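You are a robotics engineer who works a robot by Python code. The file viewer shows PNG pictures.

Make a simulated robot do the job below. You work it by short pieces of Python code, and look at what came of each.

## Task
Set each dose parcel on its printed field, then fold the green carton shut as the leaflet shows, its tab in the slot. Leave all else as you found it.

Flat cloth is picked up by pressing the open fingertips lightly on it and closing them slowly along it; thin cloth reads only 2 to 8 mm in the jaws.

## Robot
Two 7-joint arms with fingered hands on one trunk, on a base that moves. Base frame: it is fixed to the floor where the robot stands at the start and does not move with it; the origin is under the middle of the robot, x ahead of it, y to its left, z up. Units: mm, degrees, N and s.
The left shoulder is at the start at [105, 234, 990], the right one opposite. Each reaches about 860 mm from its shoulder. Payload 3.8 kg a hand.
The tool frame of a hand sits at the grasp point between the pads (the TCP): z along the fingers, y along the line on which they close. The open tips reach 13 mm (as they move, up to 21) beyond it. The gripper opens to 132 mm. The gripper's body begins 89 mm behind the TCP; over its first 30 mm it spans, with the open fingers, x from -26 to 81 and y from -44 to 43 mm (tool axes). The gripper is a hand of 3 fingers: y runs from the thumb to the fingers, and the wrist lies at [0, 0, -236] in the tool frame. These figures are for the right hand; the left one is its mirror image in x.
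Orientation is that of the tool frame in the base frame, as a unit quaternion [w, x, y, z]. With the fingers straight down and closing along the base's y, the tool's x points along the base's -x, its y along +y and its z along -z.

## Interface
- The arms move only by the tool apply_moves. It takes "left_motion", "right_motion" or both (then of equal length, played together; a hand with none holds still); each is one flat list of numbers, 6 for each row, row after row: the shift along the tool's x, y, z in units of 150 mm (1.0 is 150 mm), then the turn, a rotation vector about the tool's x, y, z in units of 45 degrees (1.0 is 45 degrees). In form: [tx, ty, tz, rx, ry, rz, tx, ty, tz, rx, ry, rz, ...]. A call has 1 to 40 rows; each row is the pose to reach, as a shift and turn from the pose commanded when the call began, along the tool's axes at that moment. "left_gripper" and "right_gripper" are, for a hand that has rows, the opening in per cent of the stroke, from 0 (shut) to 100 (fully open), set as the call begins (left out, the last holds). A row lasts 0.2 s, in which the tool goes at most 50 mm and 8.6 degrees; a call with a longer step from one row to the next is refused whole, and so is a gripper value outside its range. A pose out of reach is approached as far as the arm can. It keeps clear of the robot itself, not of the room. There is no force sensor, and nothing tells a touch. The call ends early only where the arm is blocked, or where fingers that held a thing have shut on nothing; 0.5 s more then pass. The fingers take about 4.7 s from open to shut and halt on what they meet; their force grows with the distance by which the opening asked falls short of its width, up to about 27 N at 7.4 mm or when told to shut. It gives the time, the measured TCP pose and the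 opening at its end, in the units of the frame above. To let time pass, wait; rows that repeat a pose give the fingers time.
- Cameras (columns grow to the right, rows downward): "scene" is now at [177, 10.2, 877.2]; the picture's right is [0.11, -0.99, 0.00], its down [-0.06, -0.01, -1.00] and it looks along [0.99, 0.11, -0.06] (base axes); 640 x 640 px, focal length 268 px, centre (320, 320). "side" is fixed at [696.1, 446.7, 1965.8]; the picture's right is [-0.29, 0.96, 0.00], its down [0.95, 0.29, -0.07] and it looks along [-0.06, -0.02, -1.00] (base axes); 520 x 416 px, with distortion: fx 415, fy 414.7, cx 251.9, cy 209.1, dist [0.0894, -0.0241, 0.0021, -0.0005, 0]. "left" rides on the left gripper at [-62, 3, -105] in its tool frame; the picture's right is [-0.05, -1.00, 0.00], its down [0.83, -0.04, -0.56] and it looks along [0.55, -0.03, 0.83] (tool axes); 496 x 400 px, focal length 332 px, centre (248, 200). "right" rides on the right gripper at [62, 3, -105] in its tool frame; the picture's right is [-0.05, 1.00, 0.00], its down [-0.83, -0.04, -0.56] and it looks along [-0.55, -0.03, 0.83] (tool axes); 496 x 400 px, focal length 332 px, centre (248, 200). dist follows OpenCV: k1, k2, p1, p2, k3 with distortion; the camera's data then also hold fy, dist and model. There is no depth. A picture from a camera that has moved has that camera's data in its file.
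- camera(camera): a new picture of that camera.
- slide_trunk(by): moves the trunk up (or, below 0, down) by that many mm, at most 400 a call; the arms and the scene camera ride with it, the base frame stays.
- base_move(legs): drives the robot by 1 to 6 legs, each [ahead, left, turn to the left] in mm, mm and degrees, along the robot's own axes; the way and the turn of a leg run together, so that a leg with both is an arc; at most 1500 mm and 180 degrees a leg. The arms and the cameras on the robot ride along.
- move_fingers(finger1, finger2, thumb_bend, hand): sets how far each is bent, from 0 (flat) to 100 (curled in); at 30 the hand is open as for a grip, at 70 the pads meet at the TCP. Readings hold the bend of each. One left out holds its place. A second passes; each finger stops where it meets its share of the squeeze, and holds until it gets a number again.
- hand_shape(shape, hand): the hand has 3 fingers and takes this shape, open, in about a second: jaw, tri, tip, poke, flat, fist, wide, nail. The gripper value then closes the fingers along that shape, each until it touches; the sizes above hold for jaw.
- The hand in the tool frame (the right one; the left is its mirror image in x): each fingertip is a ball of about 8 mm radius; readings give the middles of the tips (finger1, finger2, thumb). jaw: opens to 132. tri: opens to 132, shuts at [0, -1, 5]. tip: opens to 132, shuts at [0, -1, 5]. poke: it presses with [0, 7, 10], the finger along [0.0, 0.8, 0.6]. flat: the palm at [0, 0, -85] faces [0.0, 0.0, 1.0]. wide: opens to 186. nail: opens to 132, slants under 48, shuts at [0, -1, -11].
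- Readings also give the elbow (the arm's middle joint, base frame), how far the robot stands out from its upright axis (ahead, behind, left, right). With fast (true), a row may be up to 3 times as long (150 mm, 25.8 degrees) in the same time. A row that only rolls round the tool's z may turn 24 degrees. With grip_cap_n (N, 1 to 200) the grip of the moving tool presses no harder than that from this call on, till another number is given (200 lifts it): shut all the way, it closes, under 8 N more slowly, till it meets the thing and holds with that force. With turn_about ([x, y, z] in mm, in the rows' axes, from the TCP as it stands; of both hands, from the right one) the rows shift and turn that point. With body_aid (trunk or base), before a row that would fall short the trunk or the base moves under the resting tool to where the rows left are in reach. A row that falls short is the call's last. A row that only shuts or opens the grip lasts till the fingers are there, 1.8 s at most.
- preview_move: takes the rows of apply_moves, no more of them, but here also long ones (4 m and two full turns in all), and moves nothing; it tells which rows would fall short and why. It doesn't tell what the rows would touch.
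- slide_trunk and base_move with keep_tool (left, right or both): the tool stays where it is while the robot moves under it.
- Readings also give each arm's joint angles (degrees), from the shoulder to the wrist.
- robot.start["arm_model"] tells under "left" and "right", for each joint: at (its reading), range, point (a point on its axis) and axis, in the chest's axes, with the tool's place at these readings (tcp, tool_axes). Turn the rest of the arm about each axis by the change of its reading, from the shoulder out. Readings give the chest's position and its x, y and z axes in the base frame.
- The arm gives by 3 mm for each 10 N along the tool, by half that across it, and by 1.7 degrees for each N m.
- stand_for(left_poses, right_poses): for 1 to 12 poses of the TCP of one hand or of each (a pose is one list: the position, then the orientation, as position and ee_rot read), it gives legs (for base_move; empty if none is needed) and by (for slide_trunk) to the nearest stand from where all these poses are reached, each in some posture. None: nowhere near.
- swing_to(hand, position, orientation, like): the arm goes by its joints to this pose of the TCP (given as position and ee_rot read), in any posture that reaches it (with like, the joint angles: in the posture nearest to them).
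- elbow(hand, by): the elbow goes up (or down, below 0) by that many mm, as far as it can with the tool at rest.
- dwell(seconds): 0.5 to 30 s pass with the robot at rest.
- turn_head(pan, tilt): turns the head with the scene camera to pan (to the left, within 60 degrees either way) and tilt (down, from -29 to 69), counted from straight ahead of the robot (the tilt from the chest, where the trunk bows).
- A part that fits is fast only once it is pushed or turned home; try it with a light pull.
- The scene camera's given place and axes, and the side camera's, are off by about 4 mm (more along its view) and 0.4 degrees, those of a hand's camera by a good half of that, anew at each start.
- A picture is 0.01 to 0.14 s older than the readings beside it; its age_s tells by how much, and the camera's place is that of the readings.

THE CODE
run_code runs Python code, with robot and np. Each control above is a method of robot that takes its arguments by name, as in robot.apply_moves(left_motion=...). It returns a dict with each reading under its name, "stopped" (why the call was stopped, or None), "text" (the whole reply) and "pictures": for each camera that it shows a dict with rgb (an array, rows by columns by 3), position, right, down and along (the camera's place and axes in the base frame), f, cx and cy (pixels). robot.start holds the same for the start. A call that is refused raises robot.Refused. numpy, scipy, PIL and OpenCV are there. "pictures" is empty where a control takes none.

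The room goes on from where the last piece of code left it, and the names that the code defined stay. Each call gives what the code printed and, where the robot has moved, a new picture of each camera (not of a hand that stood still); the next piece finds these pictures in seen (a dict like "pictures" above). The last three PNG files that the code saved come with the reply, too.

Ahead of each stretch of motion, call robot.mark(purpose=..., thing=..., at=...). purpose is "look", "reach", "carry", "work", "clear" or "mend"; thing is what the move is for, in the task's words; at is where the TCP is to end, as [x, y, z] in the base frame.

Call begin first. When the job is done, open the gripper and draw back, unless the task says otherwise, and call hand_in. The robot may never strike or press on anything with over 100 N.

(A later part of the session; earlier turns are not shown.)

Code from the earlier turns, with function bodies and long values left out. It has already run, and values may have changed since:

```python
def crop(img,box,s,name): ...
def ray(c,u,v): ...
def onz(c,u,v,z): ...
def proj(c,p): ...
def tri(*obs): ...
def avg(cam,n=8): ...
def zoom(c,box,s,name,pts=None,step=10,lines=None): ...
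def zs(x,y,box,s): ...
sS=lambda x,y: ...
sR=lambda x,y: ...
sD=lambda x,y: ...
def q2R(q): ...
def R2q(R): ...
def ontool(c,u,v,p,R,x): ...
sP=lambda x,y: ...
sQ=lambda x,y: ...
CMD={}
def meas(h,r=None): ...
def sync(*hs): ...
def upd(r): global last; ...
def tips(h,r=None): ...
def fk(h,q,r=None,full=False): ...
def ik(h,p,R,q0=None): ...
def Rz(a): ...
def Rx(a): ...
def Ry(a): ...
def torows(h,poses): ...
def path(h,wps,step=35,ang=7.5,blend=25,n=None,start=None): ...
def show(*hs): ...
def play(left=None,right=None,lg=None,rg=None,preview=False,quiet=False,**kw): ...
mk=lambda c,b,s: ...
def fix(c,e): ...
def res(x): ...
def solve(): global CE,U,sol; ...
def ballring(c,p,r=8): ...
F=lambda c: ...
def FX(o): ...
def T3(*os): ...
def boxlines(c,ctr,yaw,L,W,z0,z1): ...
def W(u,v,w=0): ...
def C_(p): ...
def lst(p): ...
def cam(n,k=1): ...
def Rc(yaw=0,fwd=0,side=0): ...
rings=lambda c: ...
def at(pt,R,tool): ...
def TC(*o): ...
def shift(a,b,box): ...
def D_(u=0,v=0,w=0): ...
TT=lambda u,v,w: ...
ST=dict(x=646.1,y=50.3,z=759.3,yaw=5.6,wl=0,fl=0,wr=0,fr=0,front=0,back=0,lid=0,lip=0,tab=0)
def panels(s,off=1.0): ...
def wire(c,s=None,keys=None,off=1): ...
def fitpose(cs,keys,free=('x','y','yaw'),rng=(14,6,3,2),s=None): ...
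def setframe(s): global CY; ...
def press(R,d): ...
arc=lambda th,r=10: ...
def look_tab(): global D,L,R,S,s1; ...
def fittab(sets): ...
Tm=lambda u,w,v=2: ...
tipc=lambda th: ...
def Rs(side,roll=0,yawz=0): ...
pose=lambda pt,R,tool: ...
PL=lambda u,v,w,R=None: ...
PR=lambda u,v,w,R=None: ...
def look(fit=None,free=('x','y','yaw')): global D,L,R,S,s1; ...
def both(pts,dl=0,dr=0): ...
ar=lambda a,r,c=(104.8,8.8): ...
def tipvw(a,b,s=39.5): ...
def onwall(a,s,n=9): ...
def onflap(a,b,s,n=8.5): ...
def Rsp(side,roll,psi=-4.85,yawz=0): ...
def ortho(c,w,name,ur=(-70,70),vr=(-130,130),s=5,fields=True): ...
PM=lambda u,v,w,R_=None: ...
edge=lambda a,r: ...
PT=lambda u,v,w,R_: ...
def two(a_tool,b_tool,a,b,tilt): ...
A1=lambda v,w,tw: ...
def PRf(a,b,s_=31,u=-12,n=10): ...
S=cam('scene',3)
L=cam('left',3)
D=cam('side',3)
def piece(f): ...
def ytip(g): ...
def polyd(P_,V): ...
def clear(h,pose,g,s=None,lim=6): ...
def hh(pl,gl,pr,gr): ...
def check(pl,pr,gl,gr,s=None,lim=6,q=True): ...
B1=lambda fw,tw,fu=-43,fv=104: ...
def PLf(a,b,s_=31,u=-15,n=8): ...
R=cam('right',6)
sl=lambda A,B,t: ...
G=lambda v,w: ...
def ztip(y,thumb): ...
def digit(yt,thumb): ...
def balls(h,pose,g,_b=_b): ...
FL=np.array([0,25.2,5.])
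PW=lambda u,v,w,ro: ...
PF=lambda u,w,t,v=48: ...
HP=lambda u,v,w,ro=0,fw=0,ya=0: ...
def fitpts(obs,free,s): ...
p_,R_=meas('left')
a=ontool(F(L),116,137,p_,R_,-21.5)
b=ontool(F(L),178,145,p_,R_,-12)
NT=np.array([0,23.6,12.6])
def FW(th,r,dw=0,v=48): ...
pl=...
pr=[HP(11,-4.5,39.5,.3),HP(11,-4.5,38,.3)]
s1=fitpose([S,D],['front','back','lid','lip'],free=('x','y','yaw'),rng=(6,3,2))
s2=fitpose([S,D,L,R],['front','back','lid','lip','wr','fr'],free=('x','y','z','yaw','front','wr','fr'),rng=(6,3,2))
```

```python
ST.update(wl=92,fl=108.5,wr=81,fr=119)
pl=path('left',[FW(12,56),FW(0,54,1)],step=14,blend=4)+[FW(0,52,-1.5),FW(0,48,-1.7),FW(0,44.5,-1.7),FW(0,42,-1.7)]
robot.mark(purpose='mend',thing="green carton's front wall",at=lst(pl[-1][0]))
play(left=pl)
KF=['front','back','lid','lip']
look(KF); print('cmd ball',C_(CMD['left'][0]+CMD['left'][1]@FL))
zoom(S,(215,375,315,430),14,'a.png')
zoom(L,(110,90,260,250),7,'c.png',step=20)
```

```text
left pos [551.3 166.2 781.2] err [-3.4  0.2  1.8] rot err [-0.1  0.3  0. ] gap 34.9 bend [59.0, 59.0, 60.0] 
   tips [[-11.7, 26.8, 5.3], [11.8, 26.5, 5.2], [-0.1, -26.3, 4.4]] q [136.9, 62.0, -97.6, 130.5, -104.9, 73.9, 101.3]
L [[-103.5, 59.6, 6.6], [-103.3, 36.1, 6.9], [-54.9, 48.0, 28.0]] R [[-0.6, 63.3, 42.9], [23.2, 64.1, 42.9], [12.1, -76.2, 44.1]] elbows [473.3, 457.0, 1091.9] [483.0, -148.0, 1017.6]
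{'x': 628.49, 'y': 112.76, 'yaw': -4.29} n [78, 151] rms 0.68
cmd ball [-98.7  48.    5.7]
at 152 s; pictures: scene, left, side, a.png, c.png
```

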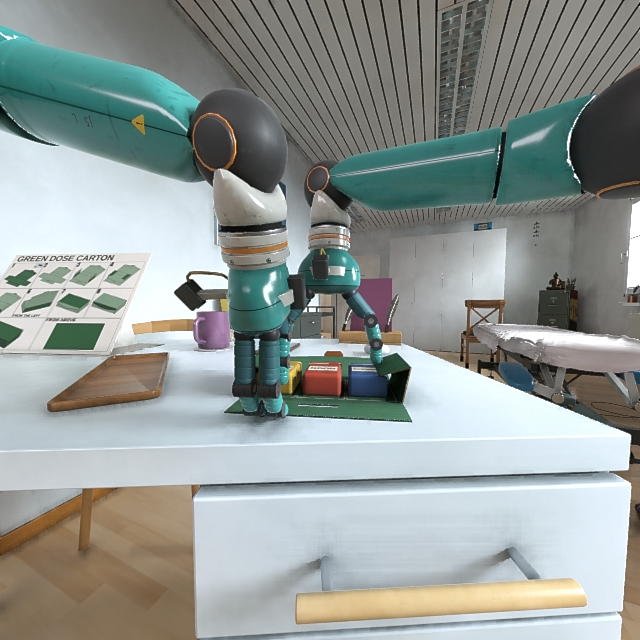

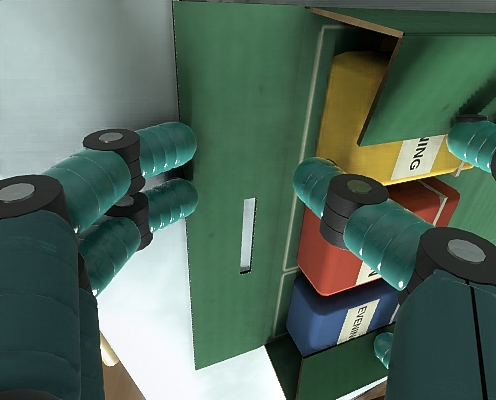

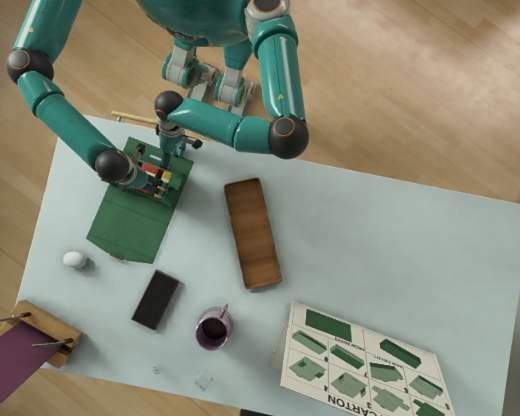

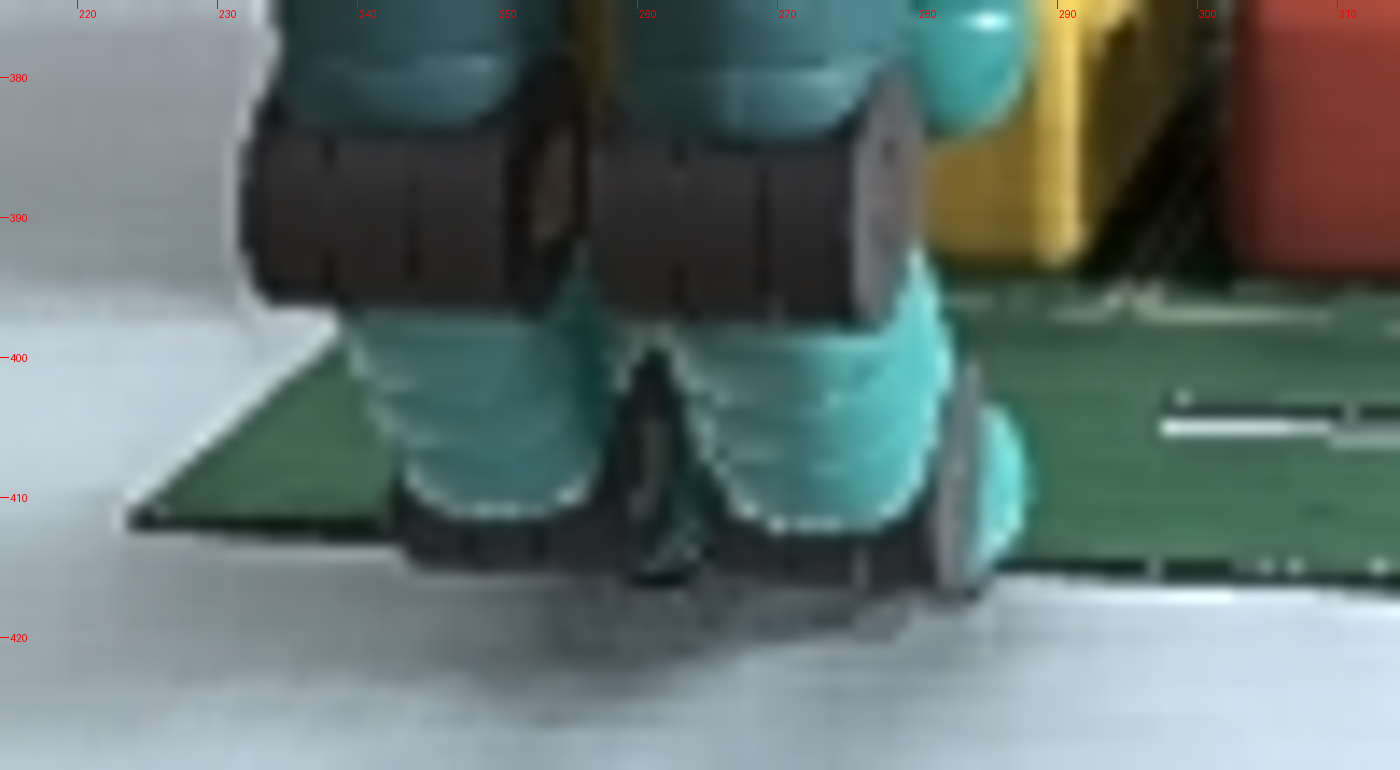

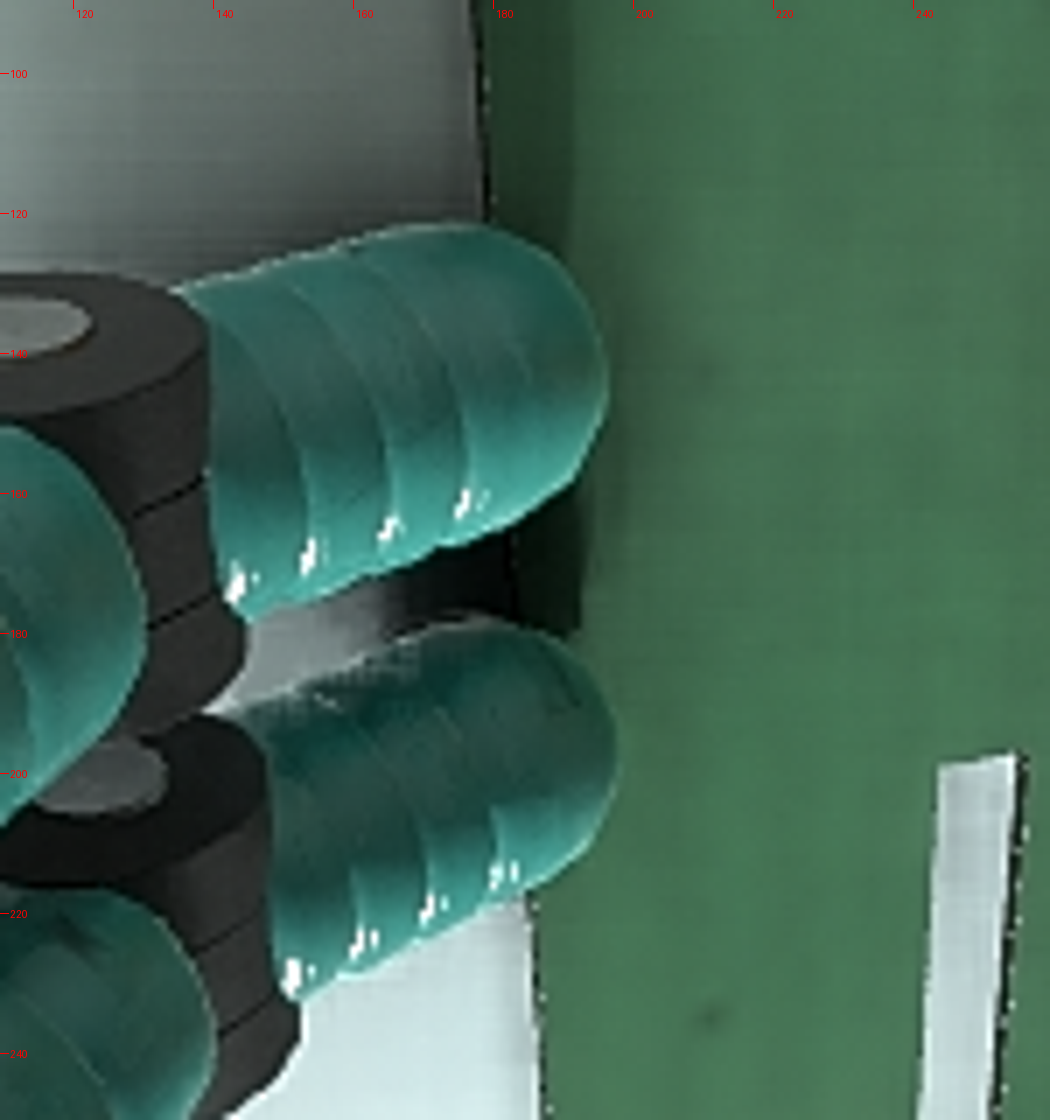

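```python
print(fitpose([S],['front'],free=('front',),rng=(4,2))['front'])
pl=[FW(0,41.3,-.3),FW(2,41),FW(4.5,41),FW(7.5,41),FW(11,41)]
robot.mark(purpose='work',thing="green carton's front wall",at=lst(pl[-1][0]))
play(left=pl)
look(); print('cmd ball',C_(CMD['left'][0]+CMD['left'][1]@FL))
s2=fitpose([S],['front'],free=('front',),s={**ST,'front':4},rng=(6,3,2))
zoom(S,(200,340,440,430),6,'a.png',lines=wire(S,s2,['front','wr','fr'],0))
zoom(L,(110,90,260,250),7,'c.png',step=20)
```

```text
{'front': -0.18} n [42] rms 0.56
-0.17785795982778616
left pos [551.7 166.4 788.9] err [-3.5  0.4 -1. ] rot err [ 0.2  0.8 -0.2] gap 35.6 bend [59.0, 59.0, 60.0] 
   tips [[-12.3, 27.3, 5.9], [11.8, 26.5, 5.2], [-0.1, -26.3, 4.4]] q [137.7, 61.9, -97.4, 132.5, -107.4, 75.5, 103.6]
L [[-102.5, 60.6, 12.6], [-102.2, 36.5, 13.5], [-54.8, 48.1, 36.9]] R [[-0.6, 64.6, 43.6], [23.2, 65.4, 43.6], [11.8, -74.9, 44.8]] elbows [470.1, 453.9, 1093.6] [483.0, -148.0, 1017.6]
cmd ball [-97.4  48.   14.9]
{'front': 9.08} n [14] rms 0.69
at 154 s; pictures: scene, left, side, a.png, c.png
```

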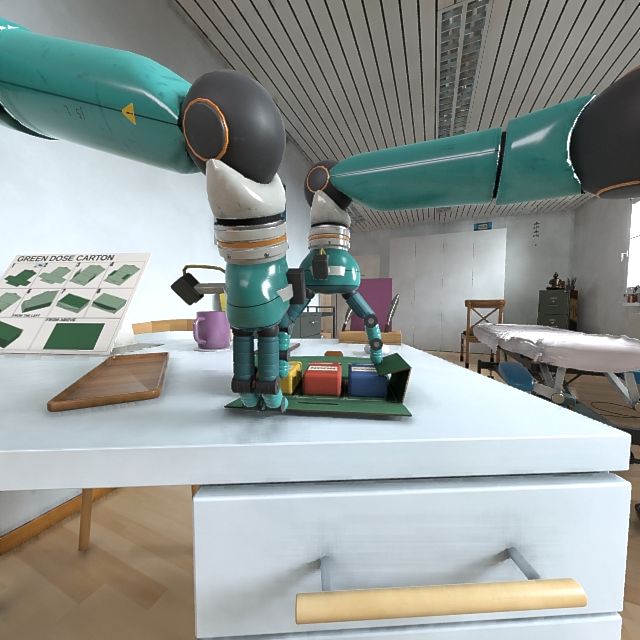

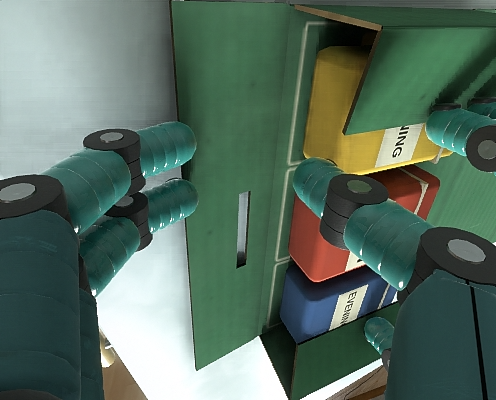

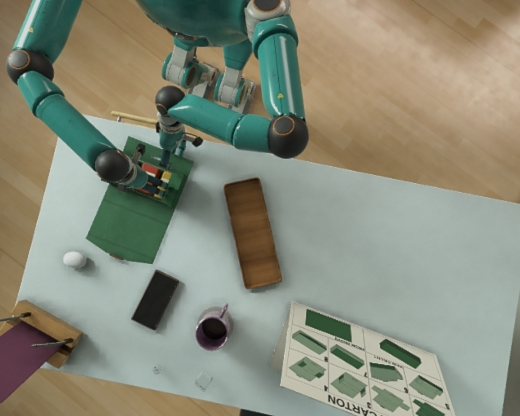

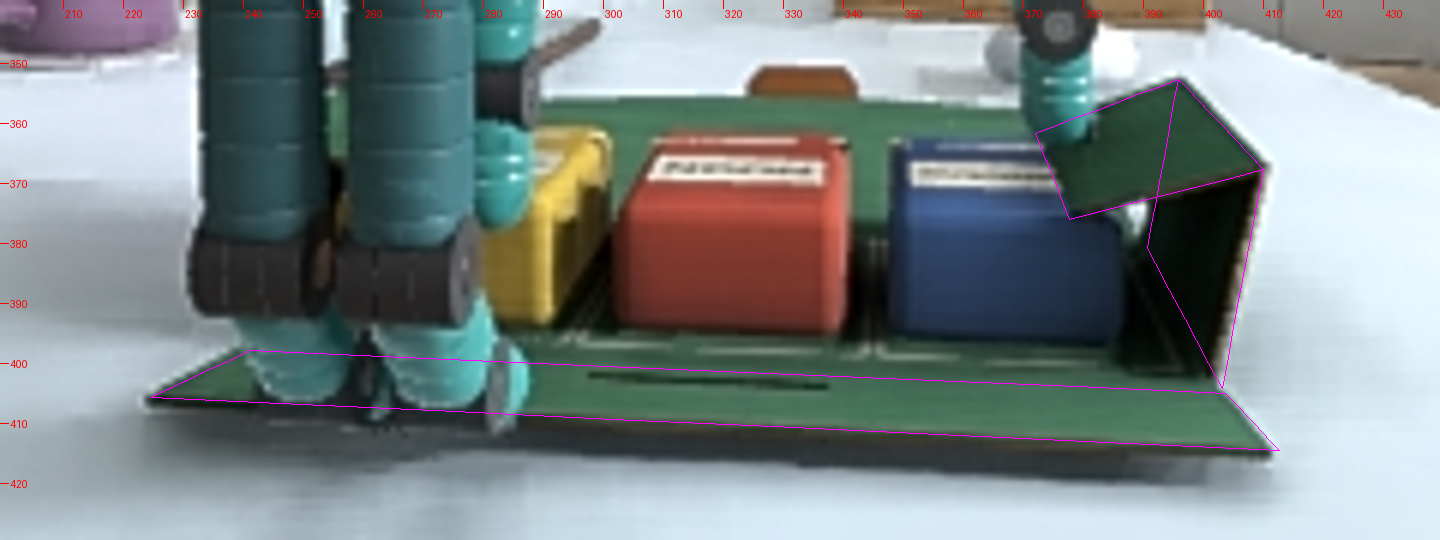

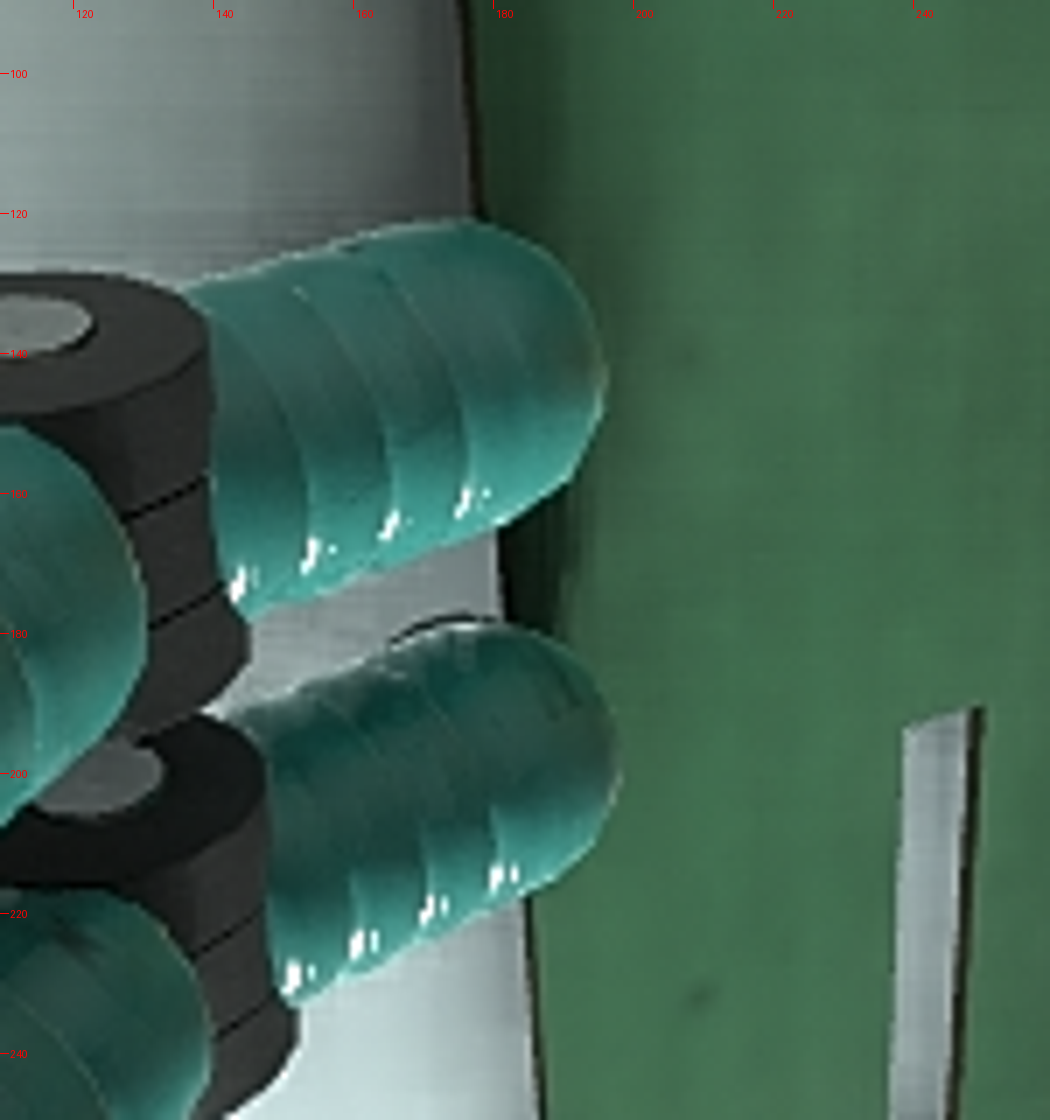

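```python
pl=[FW(a,r) for a,r in[(15,41),(21,41),(29,41),(39,41.2),(50,41.5),(60,41.8)]]
robot.mark(purpose='work',thing="green carton's front wall",at=lst(pl[-1][0]))
play(left=pl)
look(); print('cmd ball',C_(CMD['left'][0]+CMD['left'][1]@FL))
s2=fitpose([S,L],['front'],free=('front',),s={**ST,'front':57},rng=(6,3,2))
zoom(S,(200,320,440,430),6,'a.png',lines=wire(S,s2,['front','wr','fr'],0))
zoom(L,(60,0,460,400),2.8,'c.png',step=20,lines=wire(L,s2,['wl','fl','front','wr','fr'],0))
```

```text
left pos [567.  164.7 821.3] err [-1.  -0.4 -0.4] rot err [0.1 0.1 0. ] gap 33.5 bend [60.0, 61.0, 60.0] 
   tips [[-11.8, 25.4, 4.8], [11.7, 22.4, 5.3], [-0.1, -26.3, 4.4]] q [139.9, 60.6, -99.4, 139.9, -123.8, 83.5, 115.6]
L [[-80.8, 59.4, 41.5], [-78.2, 35.9, 43.1], [-42.6, 47.6, 76.3]] R [[-0.1, 64.4, 43.5], [23.7, 65.2, 43.5], [12.0, -75.1, 44.7]] elbows [473.9, 446.7, 1106.7] [479.7, -146.3, 1017.1]
cmd ball [-79.5  48.   41.8]
{'front': 55.07} n [2] rms 0.99
at 156 s; pictures: scene, left, side, a.png, c.png
```

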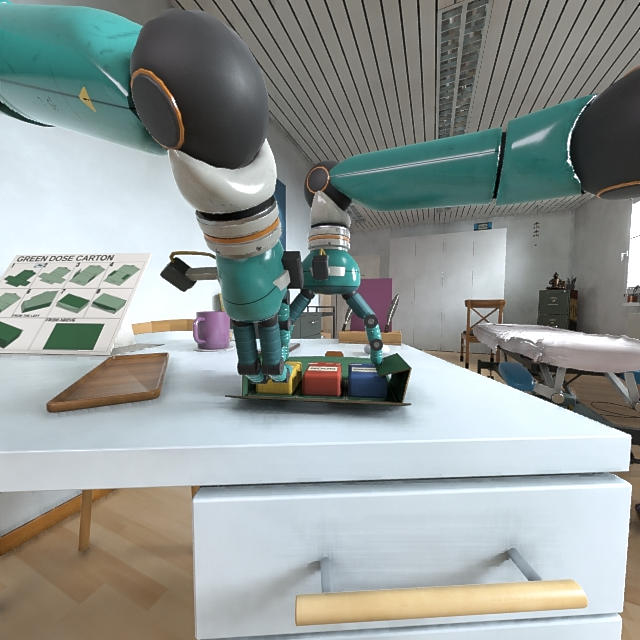

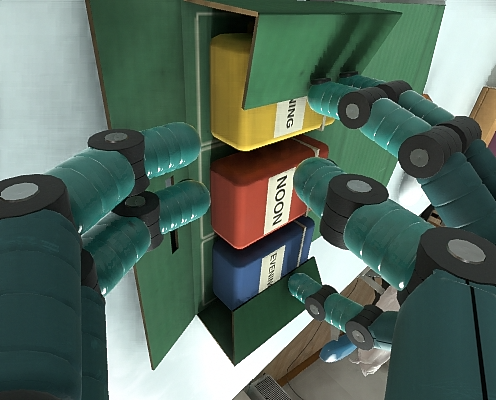

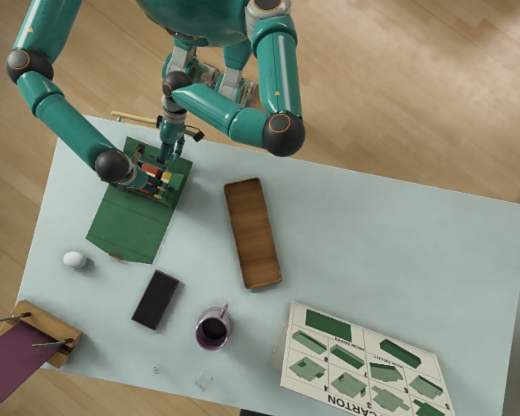

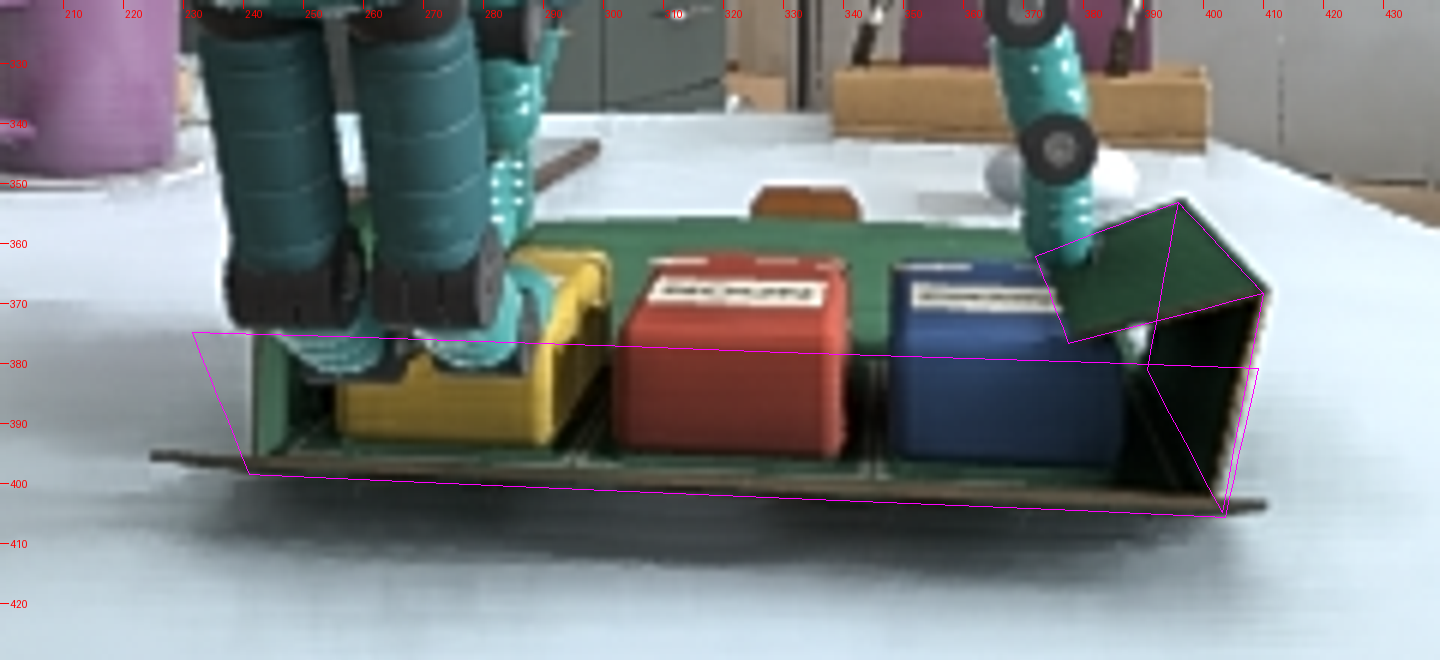

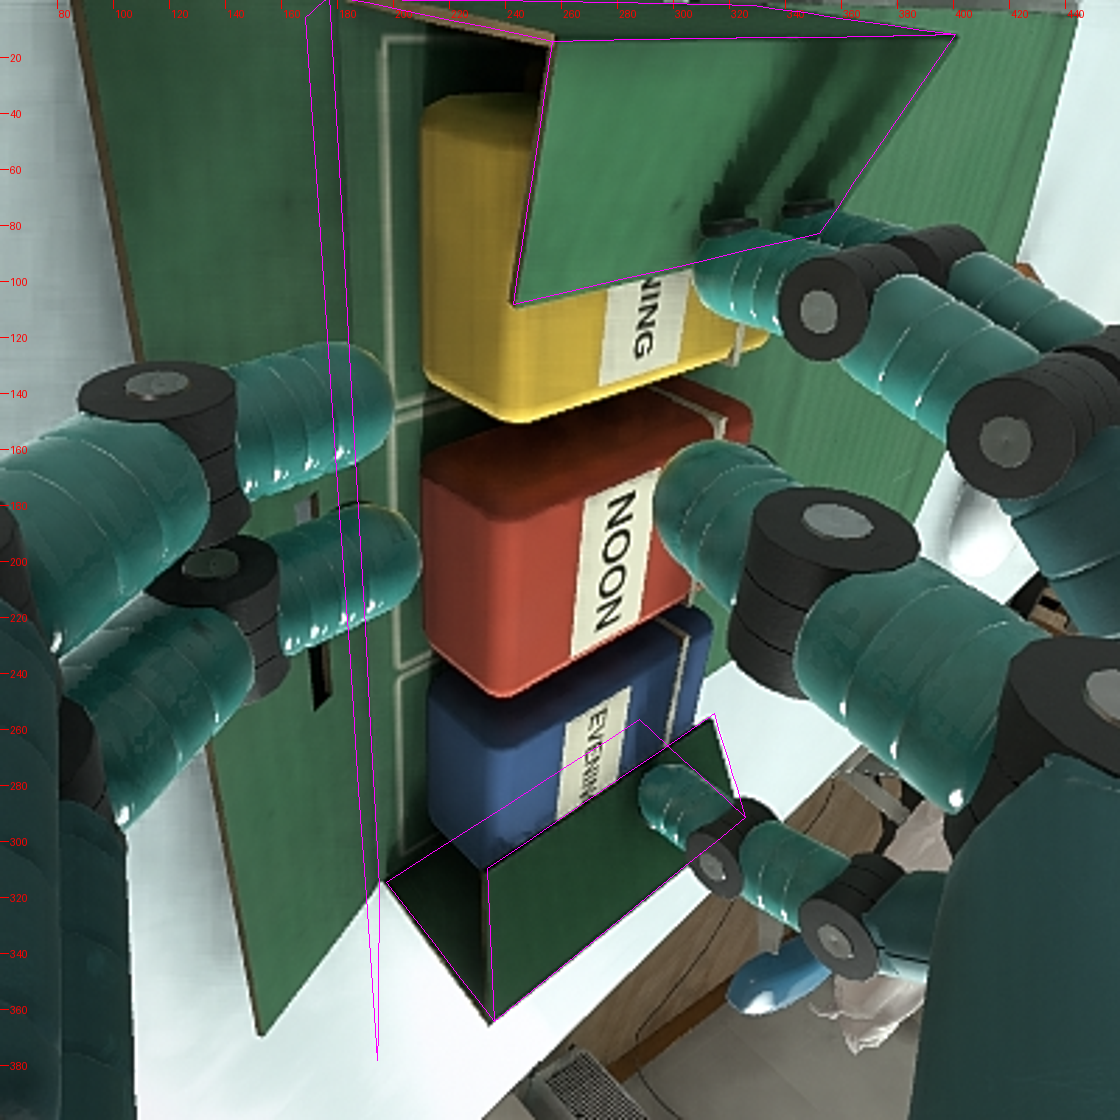

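```python
s2=fitpose([S,L],['front'],free=('front',),s={**ST,'front':22},rng=(6,3,2))
def onfront(th,s,n=8.3):
    a=np.radians(th); return -52.3-s*np.cos(a)-n*np.sin(a),1+s*np.sin(a)-n*np.cos(a)
pl=path('left',[PF(-108,33,36),PF(-110,13,34),PF(-101,10.3,34)],step=15,blend=4)
pl+=[PF(*onfront(a,s),t,v) for a,s,t,v in[(25,43,35,48),(35,40,36,48),(50,38,38,47),(65,37.5,40,46),(80,37.5,42,45),(90,37.5,43,45),(93.5,37.5,43,45)]]
check(pl,[HP(11,-4.5,48,.3)],26,90,s={'front':s2['front']},lim=5)
```

```text
{'front': 19.31} n [27] rms 0.65
0 ('th2', 'cam', 27) L {} R {'fl': ('f+0t', 1.6), 'fr': ('th0t', 0.4), 'M': ('f+0t', 4.6), 'E': ('th0t', 3.7)} 
1 ('th2', 'cam', 30) L {} R {'fl': ('f+0t', 1.6), 'fr': ('th0t', 0.4), 'M': ('f+0t', 4.6), 'E': ('th0t', 3.7)} 
2 ('th2', 'cam', 34) L {} R {'fl': ('f+0t', 1.6), 'fr': ('th0t', 0.4), 'M': ('f+0t', 4.6), 'E': ('th0t', 3.7)} 
3 ('th2', 'cam', 41) L {} R {'fl': ('f+0t', 1.6), 'fr': ('th0t', 0.4), 'M': ('f+0t', 4.6), 'E': ('th0t', 3.7)} 
4 ('th2', 'cam', 45) L {'front': ('f+0t', 3.0), 'table': ('f+0t', 4.6)} R {'fl': ('f+0t', 1.6), 'fr': ('th0t', 0.4), 'M': ('f+0t', 4.6), 'E': ('th0t', 3.7)} 
5 ('palm', 'cam', 43) L {'front': ('f+0t', -0.4), 'table': ('f+0t', 3.0)} R {'fl': ('f+0t', 1.6), 'fr': ('th0t', 0.4), 'M': ('f+0t', 4.6), 'E': ('th0t', 3.7)} 
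6 ('th2', 'f+2', 38) L {'front': ('f-0', -4.4), 'table': ('f+0t', 4.3)} R {'fl': ('f+0t', 1.6), 'fr': ('th0t', 0.4), 'M': ('f+0t', 4.6), 'E': ('th0t', 3.7)} 
7 ('th0t', 'f+0', 34) L {'front': ('f-0', -5.7)} R {'fl': ('f+0t', 1.6), 'fr': ('th0t', 0.4), 'M': ('f+0t', 4.6), 'E': ('th0t', 3.7)} 
8 ('th0t', 'f+0', 28) L {'front': ('f-0', 2.8)} R {'fl': ('f+0t', 1.6), 'fr': ('th0t', 0.4), 'M': ('f+0t', 4.6), 'E': ('th0t', 3.7)} 
9 ('th0t', 'f+1', 22) L {} R {'fl': ('f+0t', 1.6), 'fr': ('th0t', 0.4), 'M': ('f+0t', 4.6), 'E': ('th0t', 3.7)} 
10 ('th0t', 'f+1', 16) L {} R {'fl': ('f+0t', 1.6), 'fr': ('th0t', 0.4), 'M': ('f+0t', 4.6), 'E': ('th0t', 3.7)} 
11 ('th0t', 'f+1', 11) L {} R {'fl': ('f+0t', 1.6), 'fr': ('th0t', 0.4), 'M': ('f+0t', 4.6), 'E': ('th0t', 3.7)} 
12 ('th0t', 'f+1', 9) L {} R {'fl': ('f+0t', 1.6), 'fr': ('th0t', 0.4), 'M': ('f+0t', 4.6), 'E': ('th0t', 3.7)} 
q [ 139.   61. -100.  137. -126.   82.  113.] [126.  31. -73.  71.  93. -95. -22.]
at 156 s; pictures: none, as the robot has not moved
```

```python
pl=path('left',[PF(-109,33,36),PF(-111,11,34),PF(-101.5,9,34)],step=15,blend=4)
pl+=[PF(*onfront(a,s),t,v) for a,s,t,v in[(25,44,35,48),(36,41,36,48),(50,38.5,38,47),(65,37.5,40,46),(80,37.5,42,45),(90,37.5,43,45),(93.5,37.5,43,45)]]
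robot.mark(purpose='work',thing="green carton's front wall",at=lst(pl[-1][0]))
play(left=pl)
look(['back','lid','lip']); print('cmd ball',C_(CMD['left'][0]+CMD['left'][1]@FL))
s2={**ST,'front':90}
zoom(S,(200,320,440,430),6,'a.png',lines=wire(S,s2,['front','wr','fr'],0))
zoom(L,(60,0,460,400),2.8,'c.png',step=20,lines=wire(L,s2,['wl','fl','front','wr','fr'],0))
```

```text
left pos [587.5 159.6 818.3] err [-1.1 -1.  -0.8] rot err [0.1 0.2 0. ] gap 33.9 bend [59.0, 59.0, 60.0] 
   tips [[-11.8, 25.4, 4.8], [12.1, 25.1, 6.1], [-0.1, -26.3, 4.4]] q [138.1, 60.2, -99.2, 136.3, -125.9, 82.2, 112.9]
L [[-59.6, 55.8, 38.2], [-58.5, 31.9, 37.5], [-22.0, 44.0, 73.6]] R [[0.0, 65.3, 42.5], [23.4, 65.3, 43.3], [12.3, -75.1, 44.7]] elbows [479.3, 447.7, 1095.1] [479.7, -146.3, 1017.1]
{'x': 647.89, 'y': 110.82, 'yaw': -4.49} n [75, 95] rms 0.87
cmd ball [-58.3  45.   38.9]
at 159 s; pictures: scene, left, side, a.png, c.png
```

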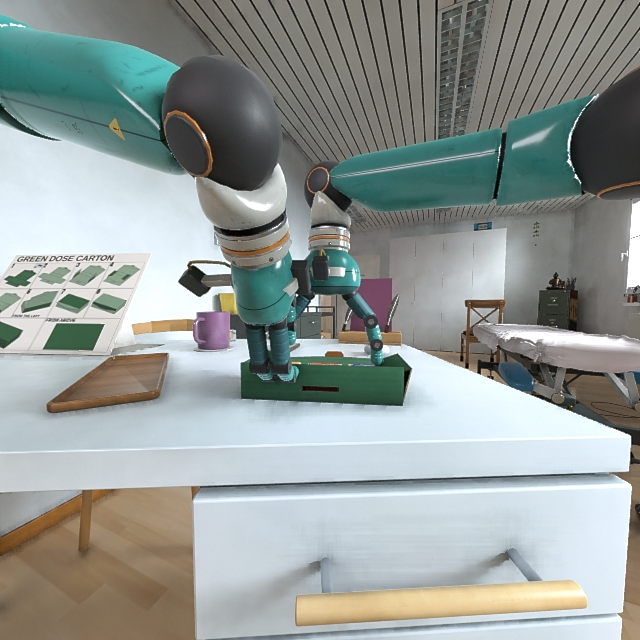

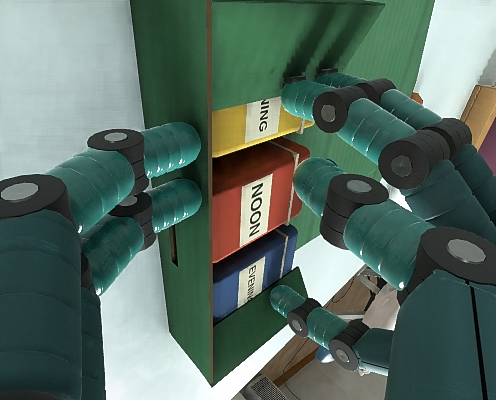

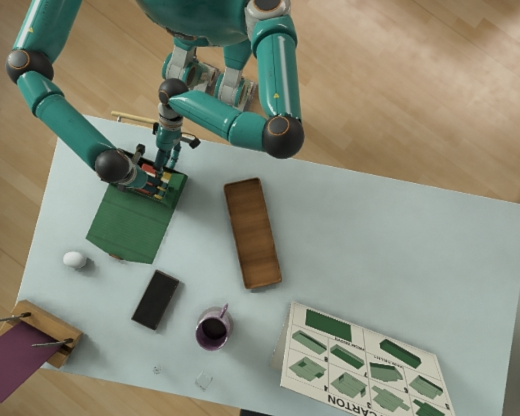

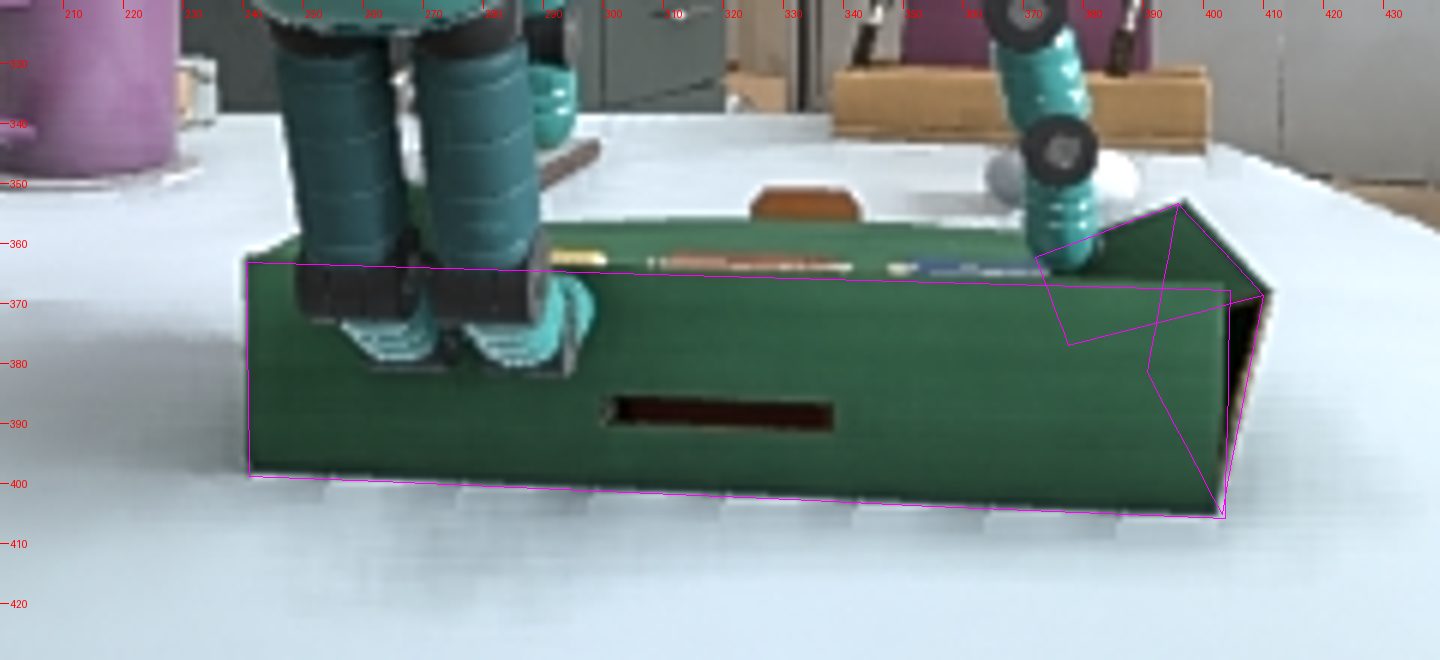

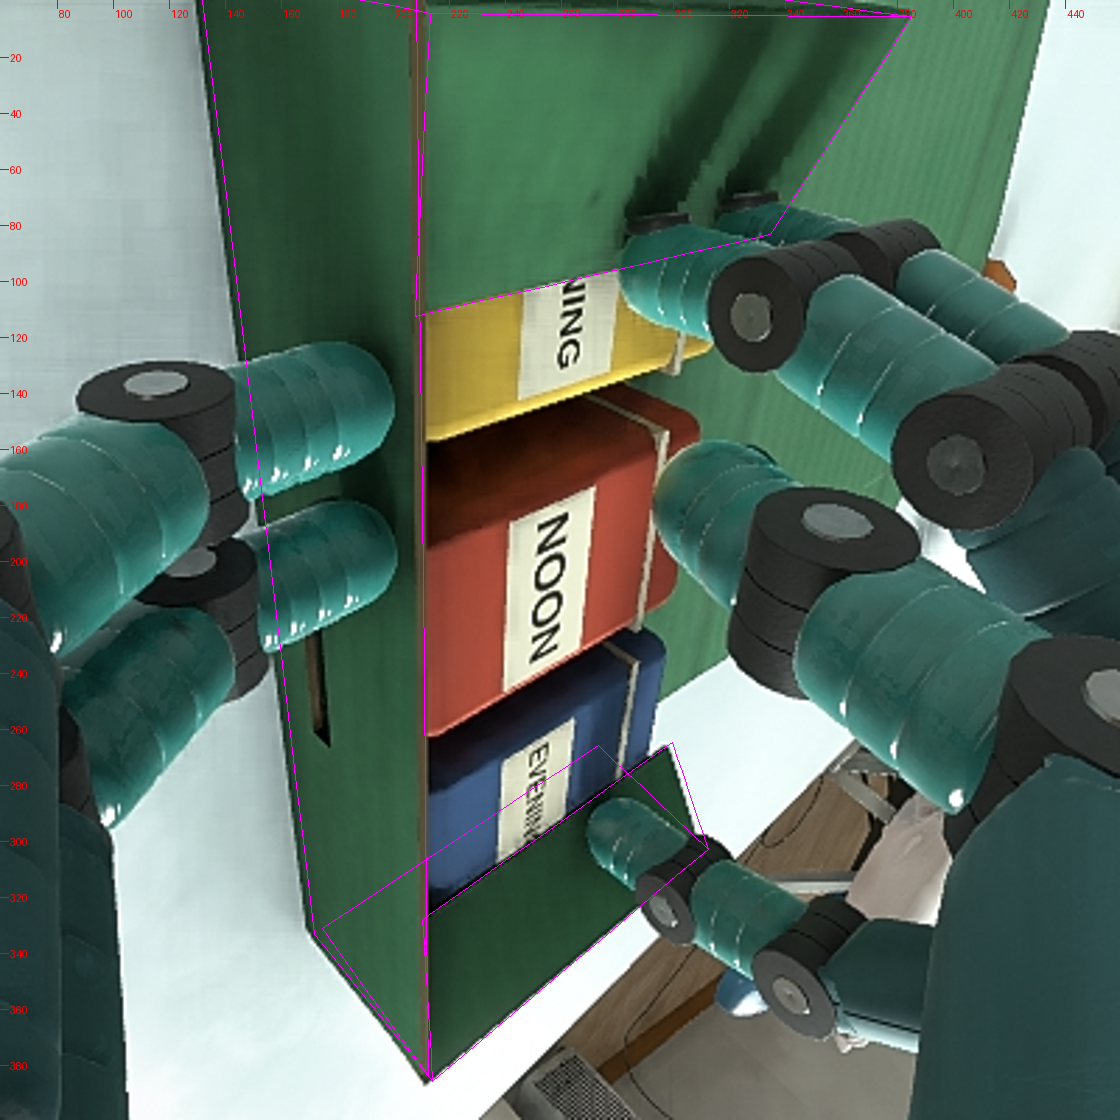

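```python
ST['front']=45
RL0=Rs(-63,12); F94=np.array([12,70.2,5.])
PE=lambda u,v,w,R_:(at(W(u,v,w),R_,F94),R_)
q=CMD['left']
pl=path('left',[PF(-86,60,40,52),PE(-95,140,52,sl(q[1],RL0,.45)),PE(30,155,58,sl(q[1],RL0,.85)),PE(152,122,34,RL0),PE(160,111,13,RL0)],step=32,ang=8,blend=14)
H0=HP(11,-4.5,48,.3); ql=None
for i,a in enumerate(pl):
    g=min(94,26+21*.2*(i+1)); ql,e=ik('left',*a,ql); print(i,hh(a,g,H0,90),clear('left',a,g,lim=10),round(e))
print(ql); play(left=pl,preview=True)
s1=fitpose([S,D,R],['back','lid','lip'],free=('y','yaw'),rng=(4,2))
zoom(R,(100,200,496,400),3,'a.png',lines=wire(R,ST,['back','lid','lip'],1),step=20)
```

```text
0 ('th0t', 'f+1', 13) {'front': ('f-0', 5.8)} 0
1 ('th0t', 'f+2', 23) {} 0
2 ('th0t', 'f+2', 22) {} 3
3 ('th0t', 'f+2', 25) {} 12
4 ('th0t', 'f+2', 32) {} 15
5 ('th0t', 'f+2', 41) {} 12
6 ('th0t', 'f+2', 52) {} 3
7 ('th0t', 'f+2', 55) {} 0
8 ('th0t', 'f+2', 52) {} 0
9 ('th0t', 'palm', 47) {} 0
10 ('th0t', 'palm', 46) {} 0
11 ('th0t', 'palm', 48) {} 0
12 ('th0t', 'palm', 51) {} 0
13 ('th0t', 'palm', 57) {} 0
14 ('th0t', 'box', 66) {} 0
15 ('th0t', 'box', 78) {} 0
16 ('th0t', 'box', 88) {} 0
17 ('th0t', 'box', 90) {'lid': ('f+0t', 7.1), 'table': ('f+0t', 5.7)} 0
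[ 116.5   55.6  -93.3   42.7   -7.9   69.8 -106.2]
left hand would fall short: row 4, 5, 6, 7, 8, 9, 10, 11, 12 (row 4: joint 1, 4 at its end (1 is at the shoulder); short by 14.0 mm and 8.0 degrees; another posture of the arm reaches the last pose; with body_aid the robot looks for a place from which the rows are in reach)
left fingertips at the last pose, as now bent (base frame): [[809.0, 190.0, 817.0], [785.0, 191.0, 811.0], [786.0, 170.0, 859.0]]
{'y': 113.5, 'yaw': -3.92} n [41, 111, 89] rms 0.96
at 159 s; pictures: scene, side, a.png
```

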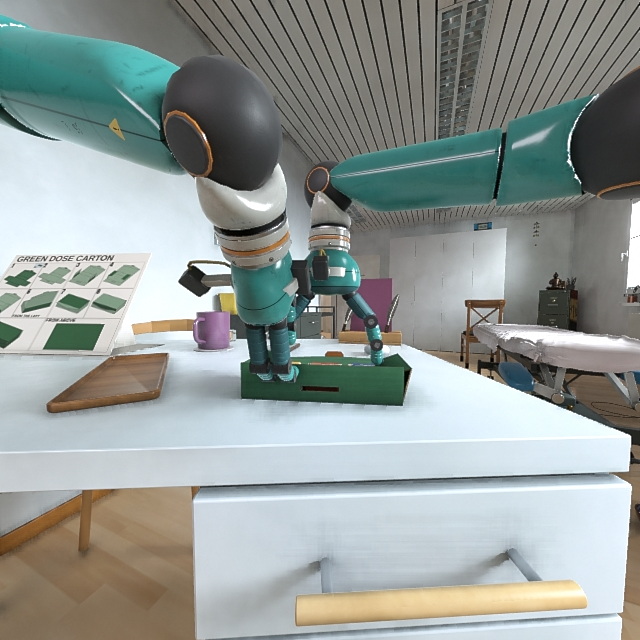

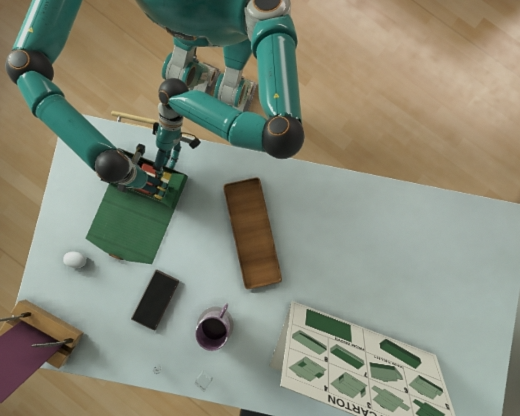

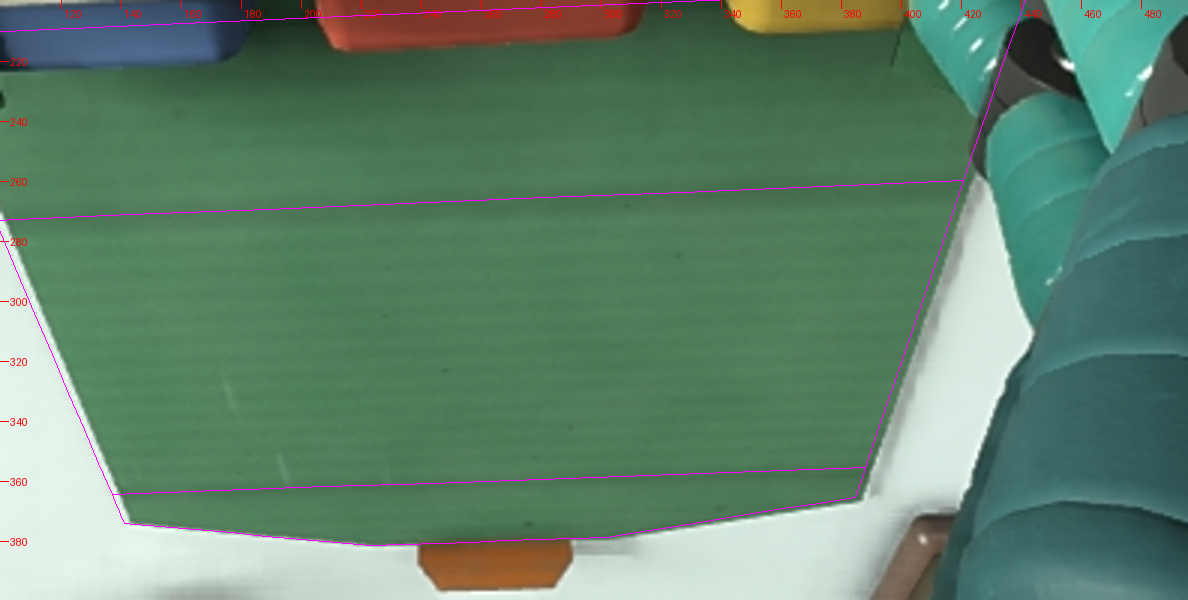

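```python
Ra=Rc(90,30)
pl=path('left',[PF(-84,58,32,56),PE(-78,140,56,sl(Ra,RL0,.33)),PE(40,155,60,sl(Ra,RL0,.8)),PE(152,122,34,RL0),PE(160,111,13,RL0)],step=32,ang=8,blend=14)
ql=None
for i,a in enumerate(pl):
    g=min(94,26+21*.2*(i+1)); ql,e=ik('left',*a,ql); print(i,hh(a,g,H0,90),hh(a,min(94,g+15),H0,90)[2],clear('left',a,g,lim=10),clear('left',a,min(94,g+15),lim=5),round(e),round(ql[3]))
play(left=pl,preview=True)
```

```text
0 ('th0t', 'f+1', 10) 2 {'front': ('f-0', 4.6)} {'front': ('f+0', -2.3)} 0 136
1 ('th0t', 'f+1', 15) 6 {} {} 0 135
2 ('th0t', 'f+2', 10) 3 {} {} 0 137
3 ('th0t', 'f+2', 13) 11 {} {} 0 138
4 ('th0t', 'f+2', 26) 27 {} {} 0 138
5 ('th0t', 'f+2', 41) 43 {} {} 0 136
6 ('th0t', 'f-2', 47) 48 {} {} 0 132
7 ('th0t', 'f-2', 47) 49 {} {} 0 127
8 ('th0t', 'f-2', 49) 49 {} {} 0 121
9 ('th0t', 'palm', 52) 49 {} {} 0 115
10 ('th0t', 'palm', 54) 51 {} {} 0 107
11 ('th0t', 'palm', 57) 55 {} {} 0 99
12 ('th0t', 'palm', 62) 60 {} {} 0 88
13 ('th0t', 'box', 69) 66 {} {} 0 75
14 ('th0t', 'box', 80) 79 {} {} 0 58
15 ('th0t', 'box', 88) 88 {} {} 0 45
16 ('th0t', 'box', 90) 90 {'lid': ('f+0t', 7.1), 'table': ('f+0t', 5.7)} {} 0 43
every row is in reach
left fingertips at the last pose, as now bent (base frame): [[809.0, 190.0, 817.0], [785.0, 191.0, 811.0], [786.0, 170.0, 859.0]]
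at 159 s; pictures: scene, side
```

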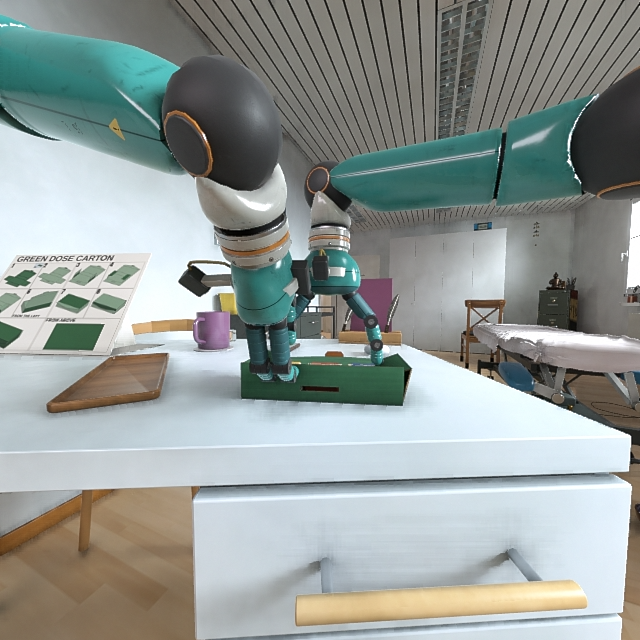

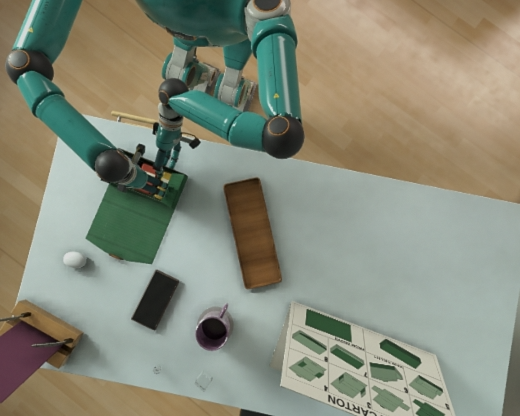

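```python
pl=path('left',[PF(-96,57,32,57),PE(-82,140,56,sl(Ra,RL0,.33)),PE(40,155,60,sl(Ra,RL0,.8)),PE(152,122,34,RL0),PE(160,112,13,RL0)],step=32,ang=8,blend=14)
d=[hh(a,min(94,26+21*.2*(i+1)),H0,90)[2] for i,a in enumerate(pl)]; print(d); assert min(d)>10
t=robot.preview_move(left_motion=torows('left',pl))['text']; assert 'every row' in t,t
robot.mark(purpose='reach',thing="green carton's back wall and lid",at=lst(pl[-1][0]))
play(left=pl,lg=94)
look()
s1=fitpose([L],['back','lid','lip'],free=('y',),rng=(8,4,2))
s2=fitpose([S,D],['front','back','lid','lip','wr','fr','wl'],free=('x','y','yaw','front','wr','fr','wl'),rng=(5,3,2))
zoom(S,(200,300,440,430),6,'a.png',lines=wire(S,s2,['front','wr','fr','wl','fl'],0))
zoom(L,(0,0,300,400),2.8,'c.png',step=20,lines=wire(L,ST,['wl','fl','back','lid'],1)+rings(L))
```

```text
[13, 25, 20, 18, 27, 41, 46, 47, 49, 51, 53, 57, 62, 69, 80, 88, 90]
left pos [791.4 186.1 837.5] err [-1.1  0.7 -0.7] rot err [ 0.1  0.1 -0. ] gap 124.1 bend [32.0, 32.0, 32.0] 
   tips [[-11.2, 70.0, 5.8], [12.1, 69.8, 4.8], [-0.1, -72.0, 3.5]] q [110.3, 55.2, -76.1, 42.8, -22.8, 71.4, -100.4]
L [[181.5, 111.9, 16.9], [158.6, 112.7, 12.8], [144.4, 49.3, 139.4]] R [[0.1, 65.3, 42.4], [23.4, 66.9, 43.7], [11.5, -76.1, 44.5]] elbows [491.9, 453.0, 970.1] [479.7, -146.3, 1017.1]
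{'y': 111.55} n [37] rms 0.52
{'x': 629.5, 'y': 112.46, 'yaw': -4.47, 'front': 41.69, 'wr': 76.6, 'fr': 119.7, 'wl': 86.61} n [123, 172] rms 0.84
at 163 s; pictures: scene, left, side, a.png, c.png
```

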